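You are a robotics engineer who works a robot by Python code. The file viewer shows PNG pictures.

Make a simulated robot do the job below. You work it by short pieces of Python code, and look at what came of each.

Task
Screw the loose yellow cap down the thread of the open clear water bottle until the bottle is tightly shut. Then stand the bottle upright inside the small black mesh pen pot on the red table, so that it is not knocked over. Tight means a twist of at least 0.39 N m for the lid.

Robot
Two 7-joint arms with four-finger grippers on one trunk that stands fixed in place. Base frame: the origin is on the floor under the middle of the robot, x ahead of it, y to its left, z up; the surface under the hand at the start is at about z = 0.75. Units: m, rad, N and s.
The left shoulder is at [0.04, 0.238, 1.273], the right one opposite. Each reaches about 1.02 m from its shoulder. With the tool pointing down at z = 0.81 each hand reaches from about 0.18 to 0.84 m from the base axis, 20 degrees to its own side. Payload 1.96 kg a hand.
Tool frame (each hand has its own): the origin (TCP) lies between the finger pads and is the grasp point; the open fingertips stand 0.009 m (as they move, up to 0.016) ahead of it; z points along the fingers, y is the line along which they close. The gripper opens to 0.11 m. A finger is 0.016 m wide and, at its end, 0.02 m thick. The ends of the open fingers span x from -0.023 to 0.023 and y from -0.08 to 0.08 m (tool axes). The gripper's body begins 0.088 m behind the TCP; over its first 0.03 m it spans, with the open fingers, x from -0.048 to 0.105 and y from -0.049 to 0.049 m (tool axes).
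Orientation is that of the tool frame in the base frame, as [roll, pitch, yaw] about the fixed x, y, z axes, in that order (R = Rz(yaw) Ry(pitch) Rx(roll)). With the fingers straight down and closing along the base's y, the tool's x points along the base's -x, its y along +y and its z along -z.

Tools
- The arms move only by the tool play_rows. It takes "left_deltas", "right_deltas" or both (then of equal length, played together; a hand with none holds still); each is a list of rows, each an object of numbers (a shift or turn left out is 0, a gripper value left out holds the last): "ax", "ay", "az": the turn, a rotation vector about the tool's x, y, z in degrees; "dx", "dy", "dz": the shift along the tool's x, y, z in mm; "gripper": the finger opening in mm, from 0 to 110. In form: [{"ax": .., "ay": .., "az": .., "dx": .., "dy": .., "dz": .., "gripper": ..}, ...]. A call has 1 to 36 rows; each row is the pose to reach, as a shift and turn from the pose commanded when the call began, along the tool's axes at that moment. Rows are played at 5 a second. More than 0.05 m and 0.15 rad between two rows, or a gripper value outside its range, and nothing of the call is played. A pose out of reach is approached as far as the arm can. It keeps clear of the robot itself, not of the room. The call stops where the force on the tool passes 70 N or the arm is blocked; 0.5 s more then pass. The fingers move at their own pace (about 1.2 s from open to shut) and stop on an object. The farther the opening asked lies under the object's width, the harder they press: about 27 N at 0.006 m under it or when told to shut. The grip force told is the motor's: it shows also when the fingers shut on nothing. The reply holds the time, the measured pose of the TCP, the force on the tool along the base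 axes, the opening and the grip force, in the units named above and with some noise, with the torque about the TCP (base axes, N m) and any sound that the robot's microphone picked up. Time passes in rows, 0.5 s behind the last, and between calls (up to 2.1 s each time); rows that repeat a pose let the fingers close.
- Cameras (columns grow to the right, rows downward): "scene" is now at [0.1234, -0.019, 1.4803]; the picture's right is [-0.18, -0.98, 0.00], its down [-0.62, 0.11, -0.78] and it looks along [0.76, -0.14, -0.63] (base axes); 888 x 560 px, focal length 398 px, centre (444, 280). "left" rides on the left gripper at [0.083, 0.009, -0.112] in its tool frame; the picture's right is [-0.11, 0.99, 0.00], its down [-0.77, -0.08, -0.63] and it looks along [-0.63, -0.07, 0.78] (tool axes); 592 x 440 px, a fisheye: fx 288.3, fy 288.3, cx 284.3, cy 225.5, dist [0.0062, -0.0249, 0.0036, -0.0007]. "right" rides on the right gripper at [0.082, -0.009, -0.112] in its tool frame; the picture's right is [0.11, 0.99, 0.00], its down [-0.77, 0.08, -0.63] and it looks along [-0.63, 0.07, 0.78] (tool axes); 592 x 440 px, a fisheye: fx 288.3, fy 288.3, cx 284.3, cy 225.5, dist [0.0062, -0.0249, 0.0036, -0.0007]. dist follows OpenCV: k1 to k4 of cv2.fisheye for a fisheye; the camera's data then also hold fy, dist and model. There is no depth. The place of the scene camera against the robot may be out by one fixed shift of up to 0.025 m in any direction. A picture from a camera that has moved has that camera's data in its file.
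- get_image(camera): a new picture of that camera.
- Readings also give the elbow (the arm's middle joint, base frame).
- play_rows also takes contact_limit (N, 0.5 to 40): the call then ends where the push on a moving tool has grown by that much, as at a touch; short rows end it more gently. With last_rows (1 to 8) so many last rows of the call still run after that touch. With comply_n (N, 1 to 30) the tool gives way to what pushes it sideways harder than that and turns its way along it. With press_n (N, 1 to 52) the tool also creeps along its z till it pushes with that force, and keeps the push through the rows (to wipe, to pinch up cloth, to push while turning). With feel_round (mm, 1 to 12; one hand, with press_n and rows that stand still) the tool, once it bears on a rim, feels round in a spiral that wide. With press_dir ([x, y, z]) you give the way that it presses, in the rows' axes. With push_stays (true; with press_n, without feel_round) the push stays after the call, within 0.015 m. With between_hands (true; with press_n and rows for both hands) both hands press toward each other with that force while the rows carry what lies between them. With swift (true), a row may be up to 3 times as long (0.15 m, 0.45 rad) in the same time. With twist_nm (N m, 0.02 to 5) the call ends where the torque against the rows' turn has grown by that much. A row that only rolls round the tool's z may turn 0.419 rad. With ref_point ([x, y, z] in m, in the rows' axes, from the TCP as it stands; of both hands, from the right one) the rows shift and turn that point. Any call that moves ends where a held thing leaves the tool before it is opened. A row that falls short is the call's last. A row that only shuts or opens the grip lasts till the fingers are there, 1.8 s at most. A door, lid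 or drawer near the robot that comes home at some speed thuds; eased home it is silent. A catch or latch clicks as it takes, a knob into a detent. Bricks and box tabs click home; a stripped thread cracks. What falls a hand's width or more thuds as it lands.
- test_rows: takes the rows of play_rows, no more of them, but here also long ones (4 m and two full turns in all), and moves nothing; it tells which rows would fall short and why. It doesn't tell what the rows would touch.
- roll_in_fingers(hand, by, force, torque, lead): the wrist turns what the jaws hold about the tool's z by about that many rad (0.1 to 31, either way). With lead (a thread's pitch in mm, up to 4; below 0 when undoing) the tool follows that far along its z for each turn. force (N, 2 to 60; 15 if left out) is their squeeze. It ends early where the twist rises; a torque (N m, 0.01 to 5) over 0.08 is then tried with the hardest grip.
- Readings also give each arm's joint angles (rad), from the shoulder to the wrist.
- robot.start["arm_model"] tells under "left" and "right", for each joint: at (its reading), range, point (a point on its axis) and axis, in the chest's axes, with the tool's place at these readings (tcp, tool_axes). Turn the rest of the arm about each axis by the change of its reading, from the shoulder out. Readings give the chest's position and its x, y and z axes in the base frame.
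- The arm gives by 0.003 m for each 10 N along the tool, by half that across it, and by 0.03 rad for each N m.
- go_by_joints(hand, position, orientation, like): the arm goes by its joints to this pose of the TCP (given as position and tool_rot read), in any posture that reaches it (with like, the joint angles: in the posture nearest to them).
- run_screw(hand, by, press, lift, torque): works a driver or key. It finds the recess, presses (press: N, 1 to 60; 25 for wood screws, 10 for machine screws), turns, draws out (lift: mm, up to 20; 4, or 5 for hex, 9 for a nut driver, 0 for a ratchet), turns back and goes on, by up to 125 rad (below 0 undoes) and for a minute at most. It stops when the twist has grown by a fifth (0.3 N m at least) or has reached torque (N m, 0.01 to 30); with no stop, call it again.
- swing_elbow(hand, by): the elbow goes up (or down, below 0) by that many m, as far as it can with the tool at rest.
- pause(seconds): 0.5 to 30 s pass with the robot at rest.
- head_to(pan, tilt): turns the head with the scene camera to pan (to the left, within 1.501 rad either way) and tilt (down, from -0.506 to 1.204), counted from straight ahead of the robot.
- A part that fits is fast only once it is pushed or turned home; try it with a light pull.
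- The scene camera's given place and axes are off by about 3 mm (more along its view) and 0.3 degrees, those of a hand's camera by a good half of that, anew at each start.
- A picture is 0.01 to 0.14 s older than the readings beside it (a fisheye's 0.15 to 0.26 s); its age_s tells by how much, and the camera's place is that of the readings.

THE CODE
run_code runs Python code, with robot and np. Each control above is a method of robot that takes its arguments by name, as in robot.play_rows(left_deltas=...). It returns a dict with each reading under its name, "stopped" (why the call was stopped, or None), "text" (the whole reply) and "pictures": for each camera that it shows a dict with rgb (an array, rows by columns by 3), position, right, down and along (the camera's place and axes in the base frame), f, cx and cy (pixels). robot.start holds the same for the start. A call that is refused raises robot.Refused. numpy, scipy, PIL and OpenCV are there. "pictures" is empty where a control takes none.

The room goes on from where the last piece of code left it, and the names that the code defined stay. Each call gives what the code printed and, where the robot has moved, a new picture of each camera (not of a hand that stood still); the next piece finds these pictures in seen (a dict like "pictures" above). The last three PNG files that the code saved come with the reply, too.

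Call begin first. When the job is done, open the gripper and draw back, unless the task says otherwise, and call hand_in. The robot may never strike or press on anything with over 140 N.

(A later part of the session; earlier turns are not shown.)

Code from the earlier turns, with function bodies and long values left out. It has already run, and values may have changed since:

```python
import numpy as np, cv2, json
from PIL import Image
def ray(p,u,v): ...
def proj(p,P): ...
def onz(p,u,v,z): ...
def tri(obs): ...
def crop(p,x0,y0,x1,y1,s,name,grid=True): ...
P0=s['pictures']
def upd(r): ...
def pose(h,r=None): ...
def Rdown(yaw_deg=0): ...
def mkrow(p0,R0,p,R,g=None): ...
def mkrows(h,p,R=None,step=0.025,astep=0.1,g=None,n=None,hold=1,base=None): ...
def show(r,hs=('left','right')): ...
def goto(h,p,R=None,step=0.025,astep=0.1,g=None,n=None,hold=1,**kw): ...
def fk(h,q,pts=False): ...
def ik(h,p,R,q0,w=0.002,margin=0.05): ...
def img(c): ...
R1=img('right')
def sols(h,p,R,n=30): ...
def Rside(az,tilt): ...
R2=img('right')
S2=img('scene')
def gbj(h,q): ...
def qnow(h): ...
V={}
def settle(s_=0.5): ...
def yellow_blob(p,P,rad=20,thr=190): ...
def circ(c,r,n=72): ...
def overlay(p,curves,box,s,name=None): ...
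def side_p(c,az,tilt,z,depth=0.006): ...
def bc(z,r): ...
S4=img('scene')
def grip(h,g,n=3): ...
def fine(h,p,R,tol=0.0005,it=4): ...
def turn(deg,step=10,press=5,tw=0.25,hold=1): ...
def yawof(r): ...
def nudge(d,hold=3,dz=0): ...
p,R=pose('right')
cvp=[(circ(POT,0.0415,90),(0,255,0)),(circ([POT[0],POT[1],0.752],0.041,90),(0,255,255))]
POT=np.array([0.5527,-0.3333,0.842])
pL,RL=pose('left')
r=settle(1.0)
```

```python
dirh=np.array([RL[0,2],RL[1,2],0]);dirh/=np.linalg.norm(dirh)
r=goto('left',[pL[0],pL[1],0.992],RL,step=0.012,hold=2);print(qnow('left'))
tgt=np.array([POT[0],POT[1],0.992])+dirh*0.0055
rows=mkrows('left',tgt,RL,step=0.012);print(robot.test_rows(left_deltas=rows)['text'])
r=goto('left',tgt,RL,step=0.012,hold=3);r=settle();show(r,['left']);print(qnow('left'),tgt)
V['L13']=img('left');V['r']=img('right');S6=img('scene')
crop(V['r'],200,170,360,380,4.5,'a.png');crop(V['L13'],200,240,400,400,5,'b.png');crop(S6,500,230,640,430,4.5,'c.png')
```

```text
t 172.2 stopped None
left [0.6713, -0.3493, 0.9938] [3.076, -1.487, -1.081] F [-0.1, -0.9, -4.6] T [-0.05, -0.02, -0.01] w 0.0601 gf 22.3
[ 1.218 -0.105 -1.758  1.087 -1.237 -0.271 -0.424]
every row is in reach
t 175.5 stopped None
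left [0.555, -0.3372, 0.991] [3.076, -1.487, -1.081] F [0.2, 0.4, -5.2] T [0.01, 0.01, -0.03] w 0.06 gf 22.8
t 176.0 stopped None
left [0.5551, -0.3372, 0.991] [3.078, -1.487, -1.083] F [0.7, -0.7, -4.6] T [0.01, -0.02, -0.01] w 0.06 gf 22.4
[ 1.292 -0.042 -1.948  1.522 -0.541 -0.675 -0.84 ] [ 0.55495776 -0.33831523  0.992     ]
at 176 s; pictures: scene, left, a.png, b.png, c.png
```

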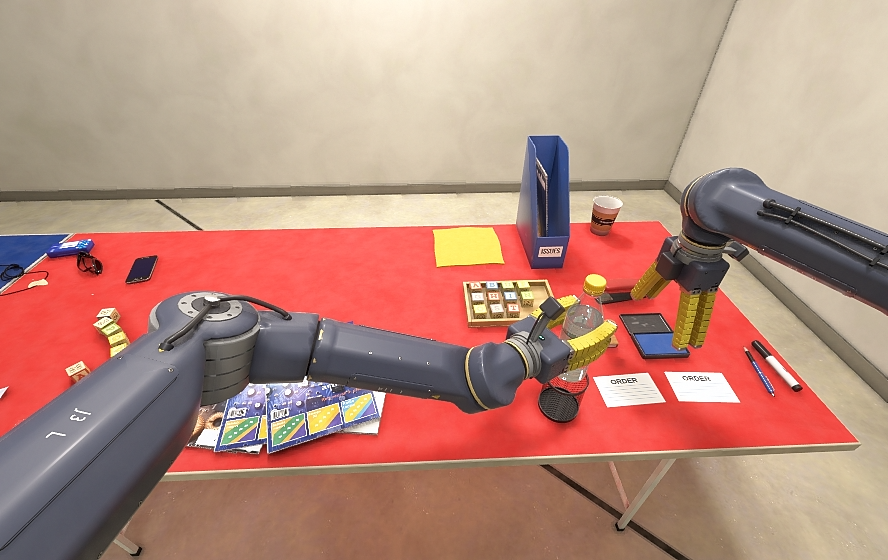

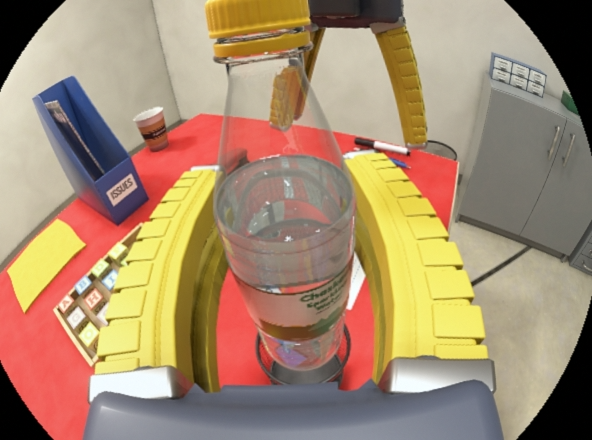

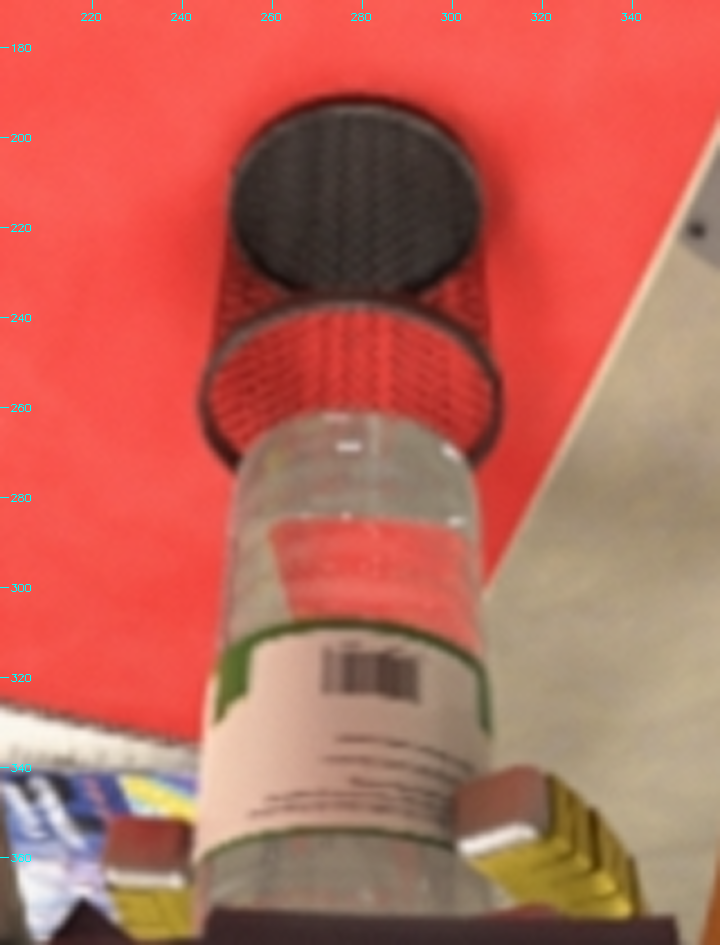

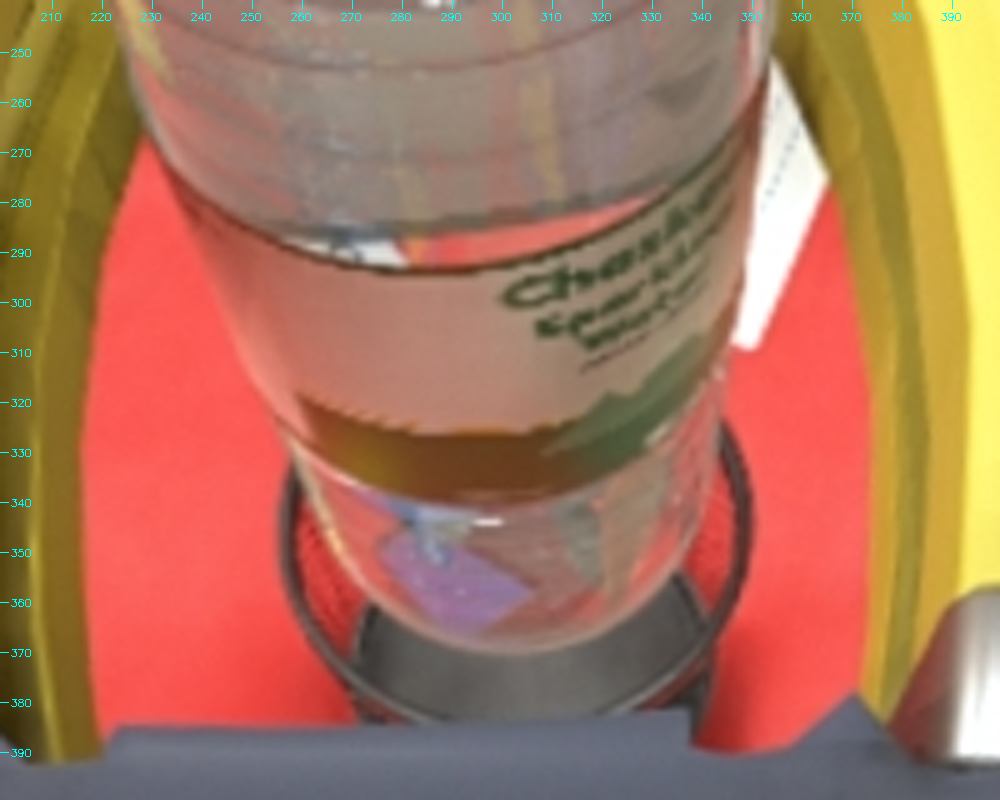

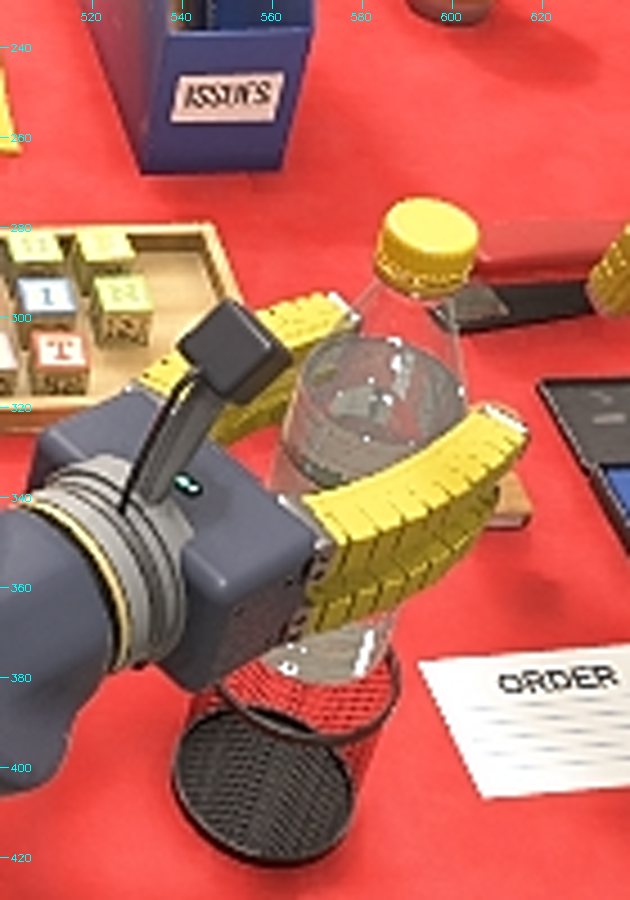

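```python
tgt2=tgt.copy();tgt2[2]=0.958
r=goto('left',tgt2,RL,n=14,hold=2,contact_limit=2.5);r=settle();show(r,['left'])
V['L14']=img('left');V['s']=img('right');S7=img('scene')
crop(V['s'],220,180,340,320,6,'a.png');crop(V['L14'],220,260,380,400,5,'b.png');crop(S7,520,340,620,430,7,'c.png')
```

```text
t 179.4 stopped None
left [0.5537, -0.3387, 0.9585] [3.076, -1.487, -1.081] F [-0.5, 0.0, -4.5] T [-0.01, -0.04, 0.03] w 0.06 gf 22.3
t 179.9 stopped None
left [0.5536, -0.3387, 0.9587] [3.077, -1.488, -1.084] F [0.9, -0.5, -4.0] T [0.0, -0.02, 0.01] w 0.06 gf 21.7
at 180 s; pictures: scene, left, a.png, b.png, c.png
```

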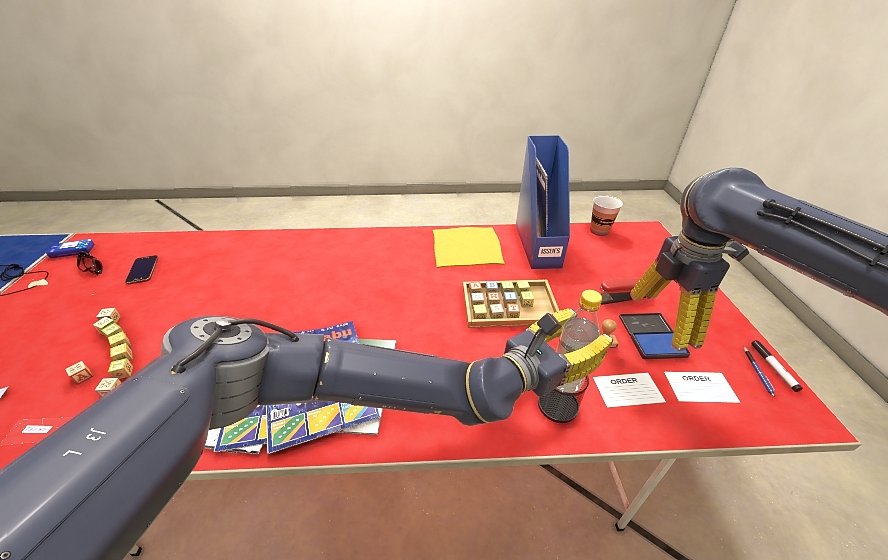

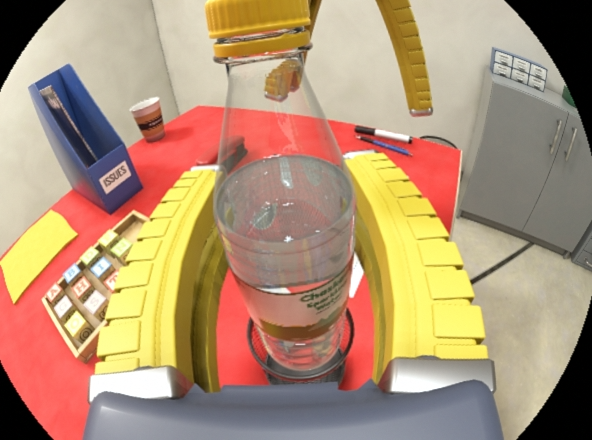

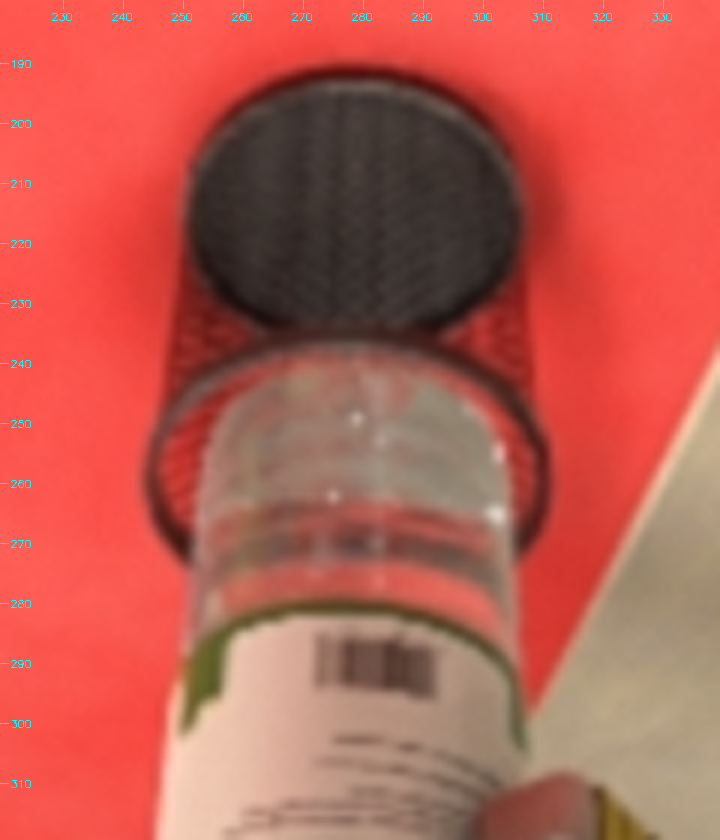

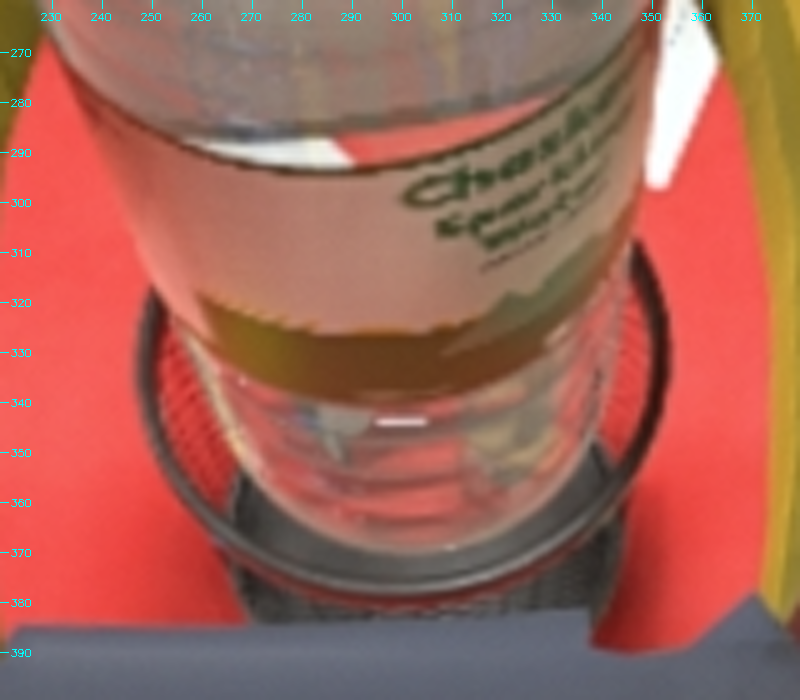

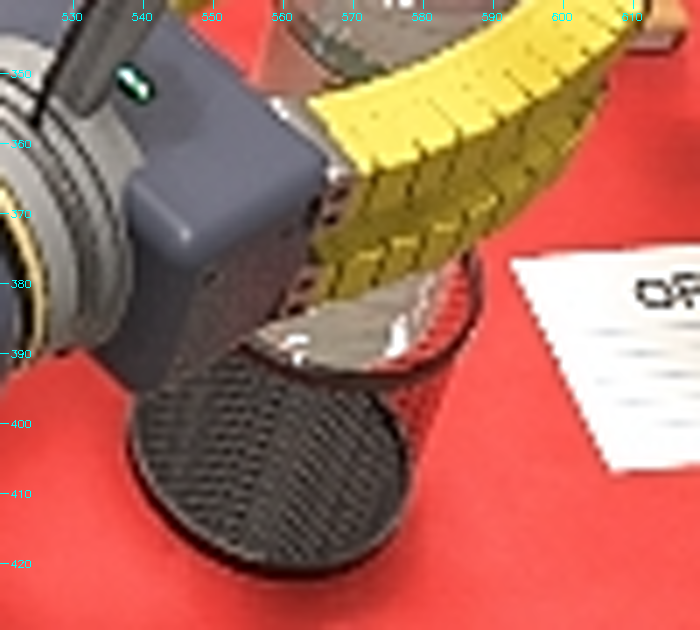

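```python
t3=np.array([tgt[0]+0.0005,tgt[1],0.888])
r=goto('left',t3,RL,n=20,hold=2,contact_limit=3);r=settle();show(r,['left'])
if not r['stopped'] and r['left_position'][2]<0.892:
    t3[2]=0.866
    r=goto('left',t3,RL,n=20,hold=0,contact_limit=3.5);r=settle(1.0);show(r,['left'])
V['t']=img('right');V['L15']=img('left')
crop(V['t'],200,170,360,380,4.5,'a.png')
```

```text
t 184.5 stopped None
left [0.5563, -0.3382, 0.8868] [3.077, -1.489, -1.083] F [0.4, -0.5, -3.5] T [-0.05, -0.01, -0.02] w 0.06 gf 22.2
t 185.0 stopped None
left [0.5563, -0.3383, 0.8869] [3.077, -1.489, -1.083] F [-0.2, 0.2, -3.2] T [0.01, -0.05, 0.04] w 0.06 gf 22.0
t 188.4 stopped stopped in row 14 (left hand): the force on the tool changed by as much as was asked; the commanded pose now lies on the row's line, as far along as the tool got
left [0.5567, -0.3392, 0.8754] [3.082, -1.488, -1.089] F [-0.6, -0.7, -4.1] T [-0.02, -0.01, 0.04] w 0.06 gf 22.0
t 189.4 stopped None
left [0.5553, -0.3383, 0.8761] [3.079, -1.49, -1.084] F [0.4, -0.4, -3.5] T [-0.03, 0.0, 0.0] w 0.06 gf 22.3
at 189 s; pictures: scene, left, a.png
```

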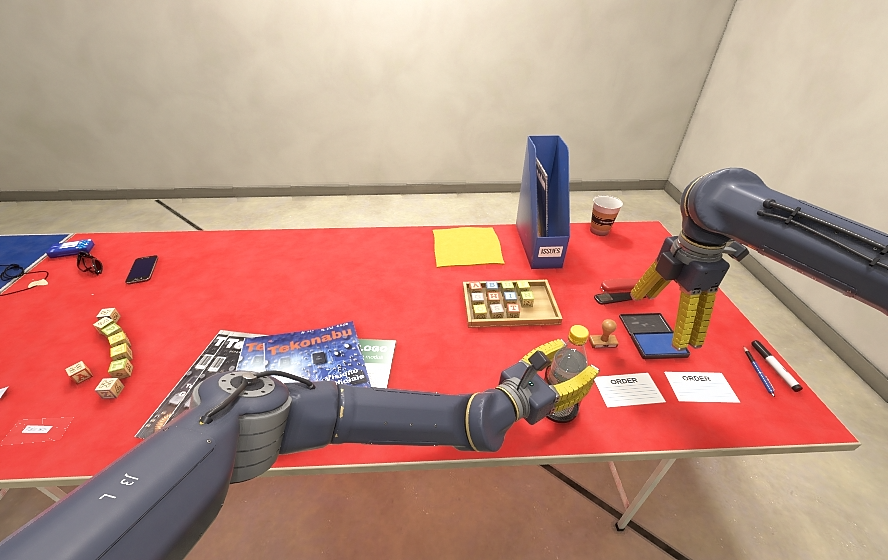

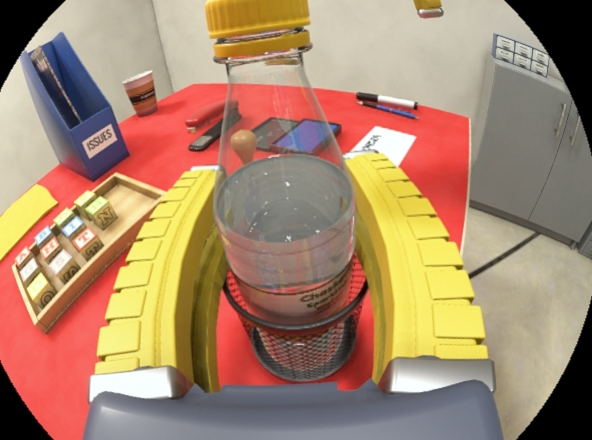

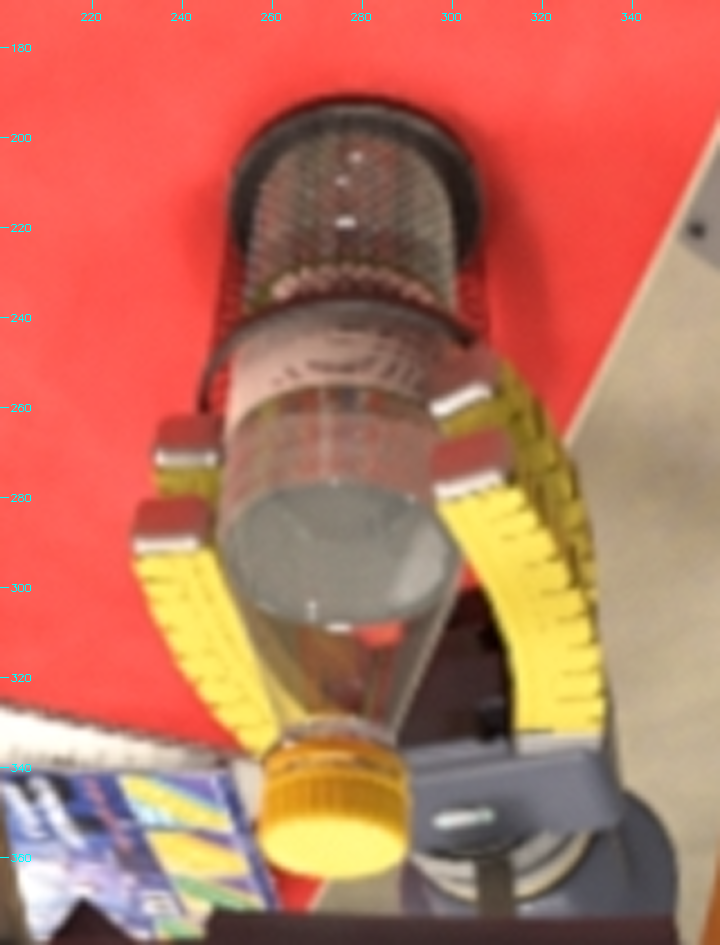

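```python
for i in range(5):
    p0,R0=pose('left');row=mkrow(p0,R0,p0+[0,0,-0.0008],R0)
    upd(robot.play_rows(left_deltas=[row]*2));r=settle(0.6);show(r,['left'])
    if r['left_ft_force'][2]>-0.9: break
if r['left_ft_force'][2]>-1.5:
    for g in (60,66,80,105): r=grip('left',g,2)
r=settle();show(r,['left'])
```

```text
t 190.5 stopped None
left [0.5554, -0.3384, 0.8757] [3.096, -1.489, -1.101] F [-0.9, -0.6, -1.3] T [0.05, -0.02, 0.0] w 0.06 gf 22.5
t 191.7 stopped None
left [0.5548, -0.3388, 0.8755] [3.12, -1.486, -1.126] F [-0.8, 1.1, 2.9] T [0.12, -0.07, 0.02] w 0.0603 gf 22.1
t 193.0 stopped None
left [0.5546, -0.3388, 0.8759] [3.133, -1.49, -1.136] F [-0.4, -0.5, 0.3] T [0.0, 0.0, 0.01] w 0.0607 gf 2.9
t 193.9 stopped None
left [0.5545, -0.3388, 0.8758] [3.129, -1.49, -1.131] F [0.4, 0.2, -0.2] T [-0.01, 0.07, -0.02] w 0.0666 gf 2.7
t 194.9 stopped None
left [0.5545, -0.3388, 0.8758] [3.127, -1.491, -1.132] F [-0.2, 0.4, -0.2] T [0.02, 0.0, 0.0] w 0.0803 gf 1.6
t 196.1 stopped None
left [0.5545, -0.3388, 0.8758] [3.127, -1.491, -1.132] F [0.0, -1.1, 0.1] T [0.01, -0.01, -0.01] w 0.1054 gf 0.6
t 196.6 stopped None
left [0.5544, -0.3388, 0.8758] [3.127, -1.491, -1.132] F [-1.2, 1.0, 0.4] T [0.03, 0.06, 0.02] w 0.1054 gf 0.8
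at 197 s; pictures: scene, left
```

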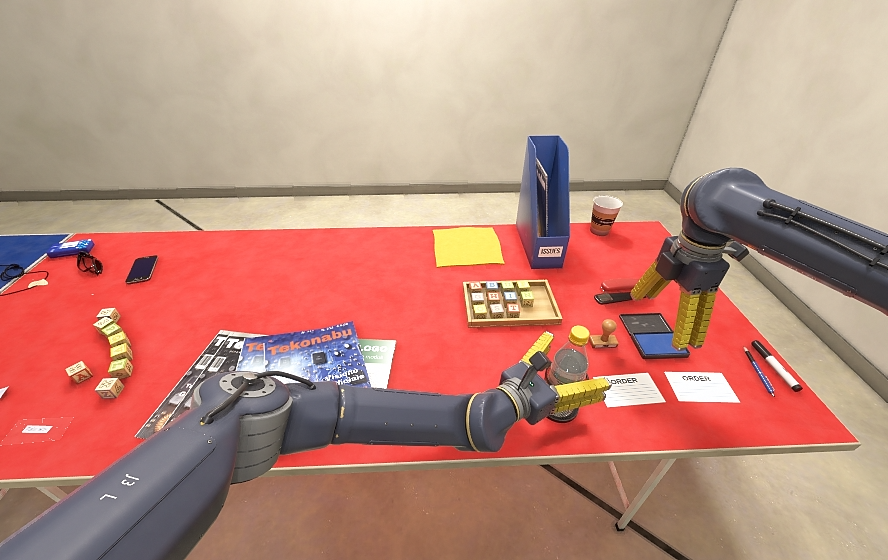

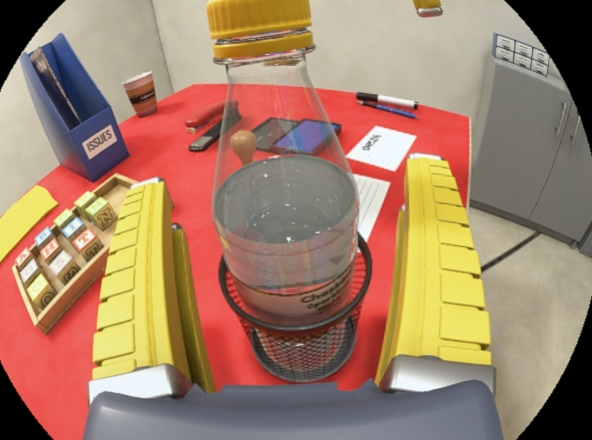

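```python
p0,R0=pose('left')
r=goto('left',p0-R0[:,2]*0.10+[0,0,0.01],R0,step=0.012,hold=1,contact_limit=4)
if not r['stopped']:
    r=settle();V['L16']=img('left');crop(V['L16'],200,0,400,320,3.5,'a.png',grid=False)
    r=goto('left',[0.50,-0.08,1.0],R0,step=0.02,hold=1)
    r=goto('right',[0.54,-0.58,1.10],Rdown(90),hold=1)
r=settle(3.0);show(r)
S8=img('scene')
Image.fromarray(np.vstack([S2['rgb'][120:500],S8['rgb'][120:500]])).save('b.png')
crop(S8,510,300,640,435,6,'c.png',grid=False)
```

```text
t 201.1 stopped None
left [0.5141, -0.2482, 0.8923] [3.13, -1.489, -1.134] F [-0.1, 0.4, 0.0] T [0.02, -0.03, 0.04] w 0.1054 gf 0.1
t 204.9 stopped None
left [0.5004, -0.0781, 0.9969] [3.059, -1.496, -1.072] F [0.5, -0.3, -0.7] T [-0.03, 0.01, 0.01] w 0.1054 gf 0.5
t 207.1 stopped None
right [0.5414, -0.5804, 1.1027] [-3.14, 0.001, -1.567] F [0.8, 0.1, 0.2] T [0.0, 0.01, 0.01] w 0.1008 gf 1.0
t 210.1 stopped None
left [0.5007, -0.0781, 0.997] [3.062, -1.496, -1.074] F [-0.2, 0.7, 0.4] T [0.0, -0.03, 0.0] w 0.1054 gf 0.1
right [0.5406, -0.5809, 1.1019] [3.141, 0.001, -1.567] F [0.1, 0.6, -0.2] T [0.0, 0.01, 0.02] w 0.1008 gf 0.3
at 210 s; pictures: scene, right, left, a.png, b.png, c.png
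```

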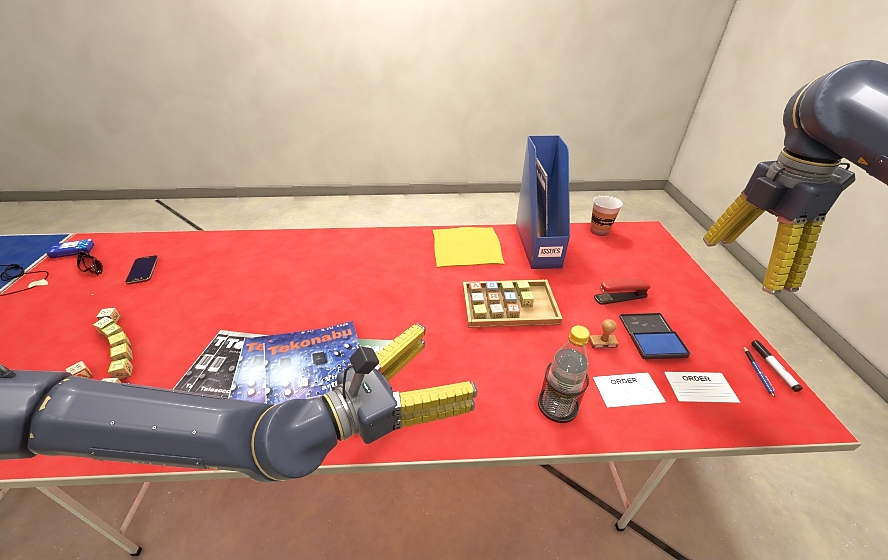

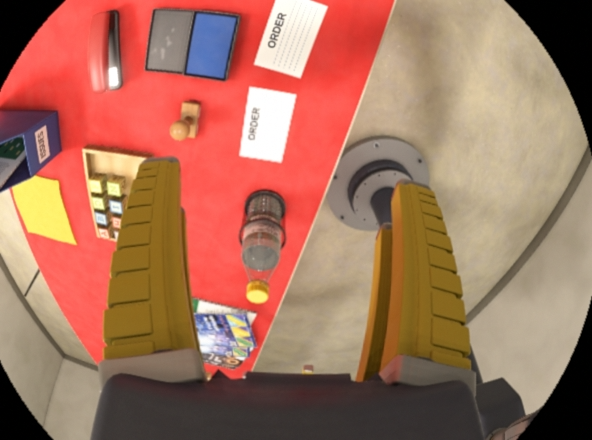

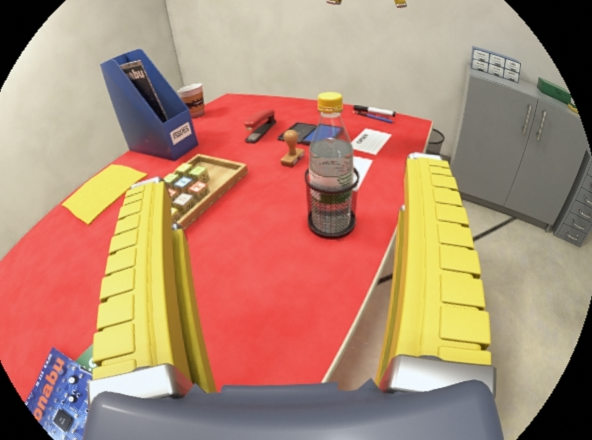

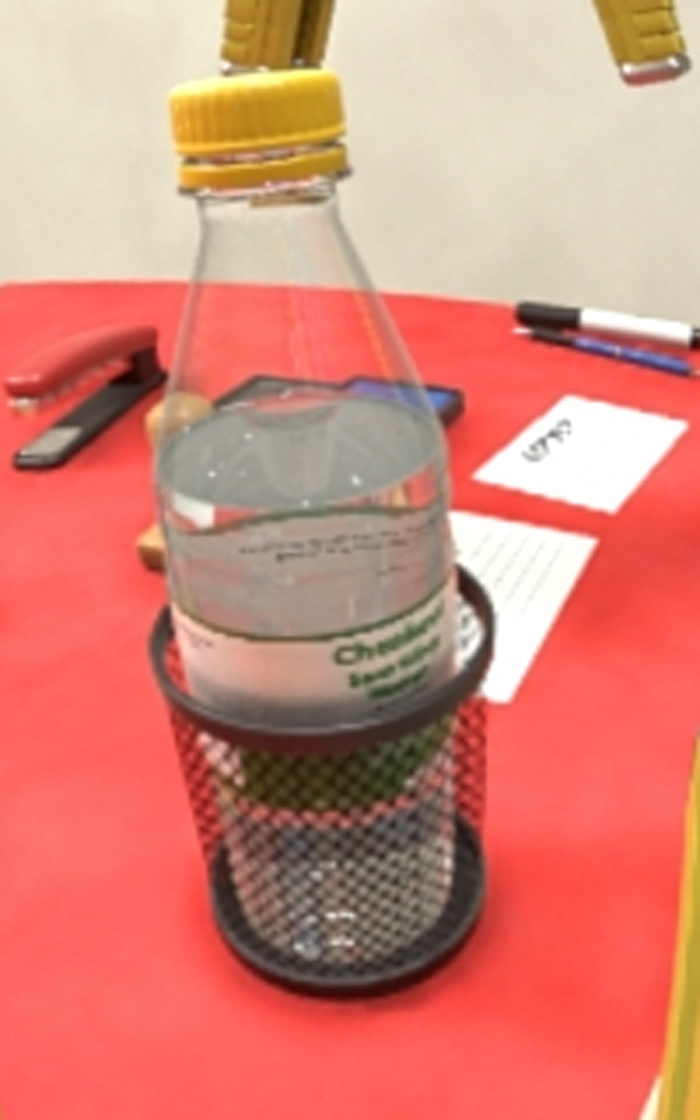

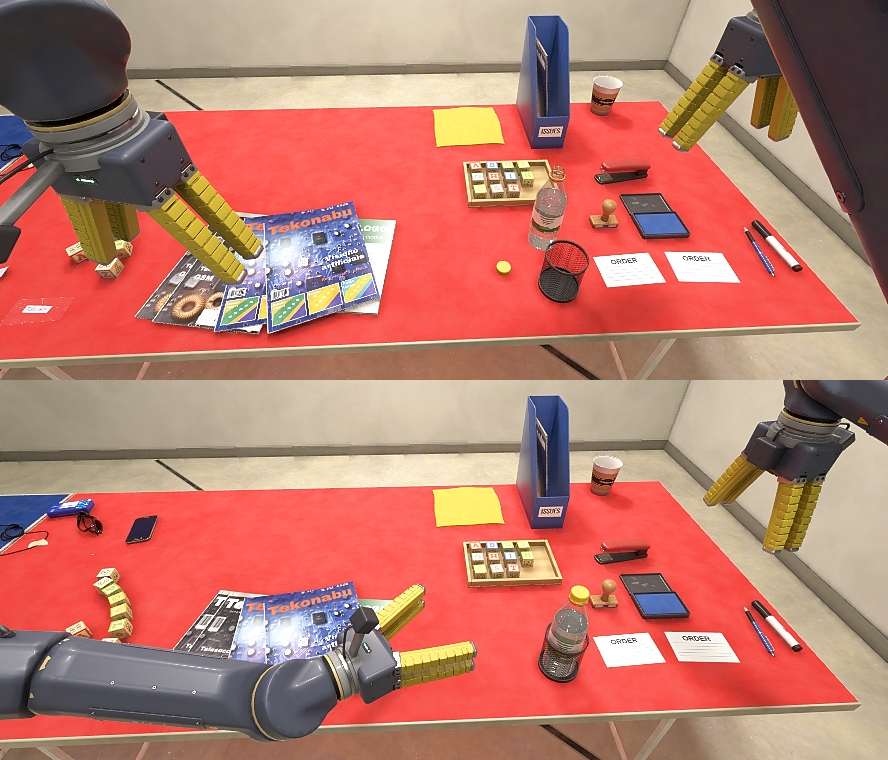

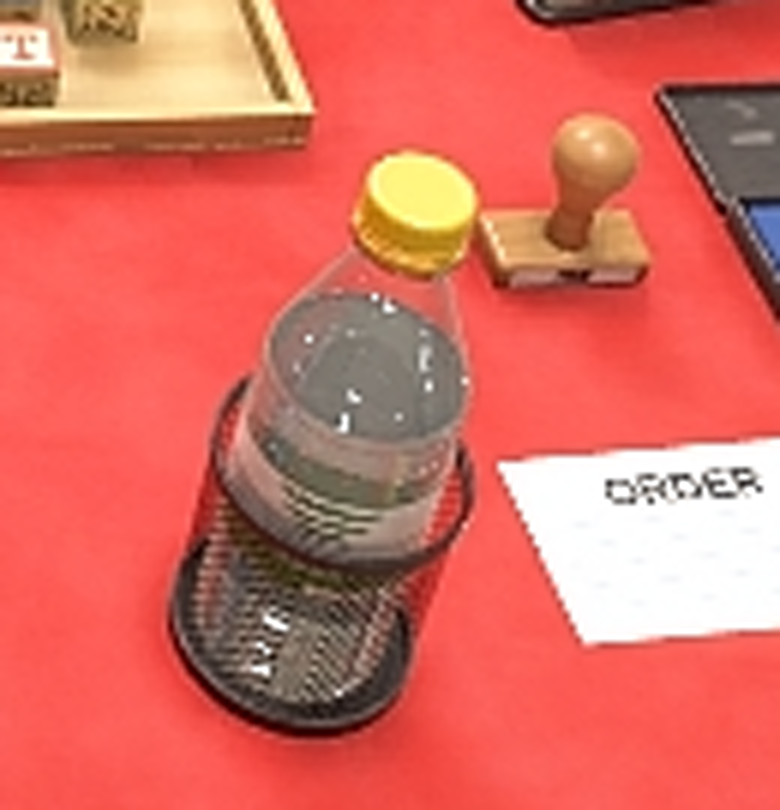

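```python
E=img('right');X=onz(E,307,370,0.015);print(X)
ims=[cv2.resize(np.ascontiguousarray(E['rgb'][340:400,277:337]),(360,360),interpolation=cv2.INTER_CUBIC)]
for nm,p in [('startL',P0['left']),('startR',P0['right']),('R1',R1),('R2',R2),('b',V['b']),('c',V['c']),('h',V['h']),('i',V['i']),('p1',V['p1']),('p2',V['p2'])]:
    u,v=proj(p,X)[0];print(nm,round(u),round(v))
    if 0<u<592 and 0<v<440:
        im=cv2.copyMakeBorder(p['rgb'],40,40,40,40,0);u=int(u)+40;v=int(v)+40
        c=cv2.resize(np.ascontiguousarray(im[v-30:v+30,u-30:u+30]),(360,360),interpolation=cv2.INTER_CUBIC);cv2.putText(c,nm,(5,25),0,0.8,(0,255,255),2);ims.append(c)
while len(ims)%4: ims.append(np.zeros_like(ims[0]))
Image.fromarray(np.vstack([np.hstack(ims[i:i+4]) for i in range(0,len(ims),4)])).save('a.png')
Image.fromarray(np.hstack([P0['scene']['rgb'][220:460,0:200],S4['rgb'][220:460,0:200],S8['rgb'][220:460,0:200]])).resize((1500,600),Image.LANCZOS).save('b.png')
```

```text
[-0.01149401  2.23006989  0.015     ]
startL 537 -87
startR 619 134
R1 623 117
R2 615 117
b 327 369
c -25 209
h -58 115
i 251 372
p1 314 366
p2 -39 174
at 210 s; pictures: a.png, b.png
```

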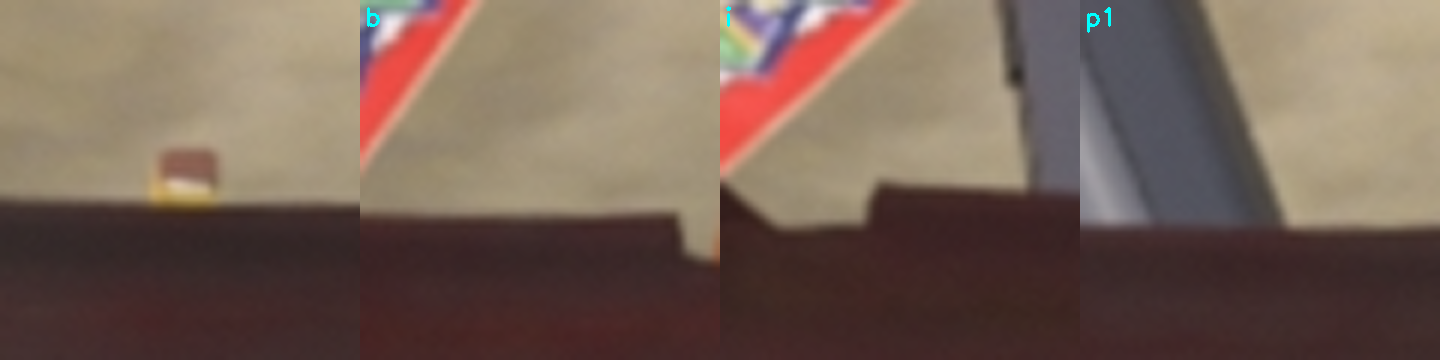

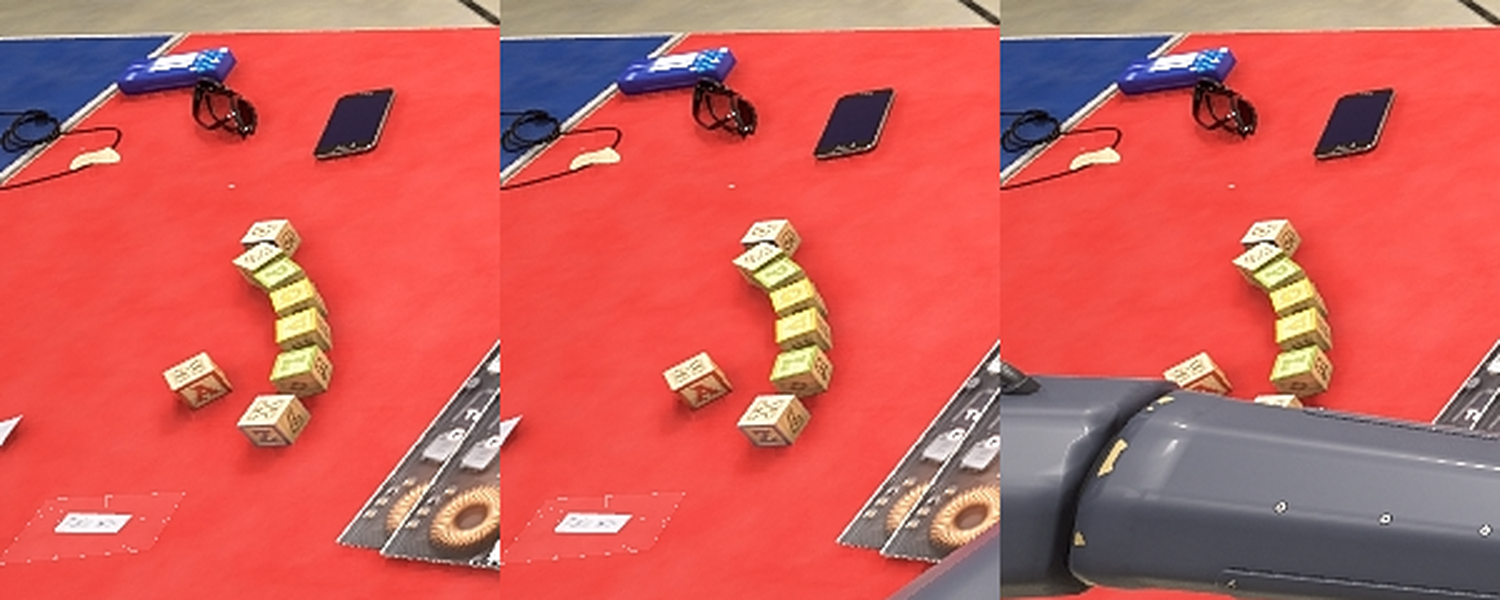

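Request:
hand_in()

```text
Handed in.
```

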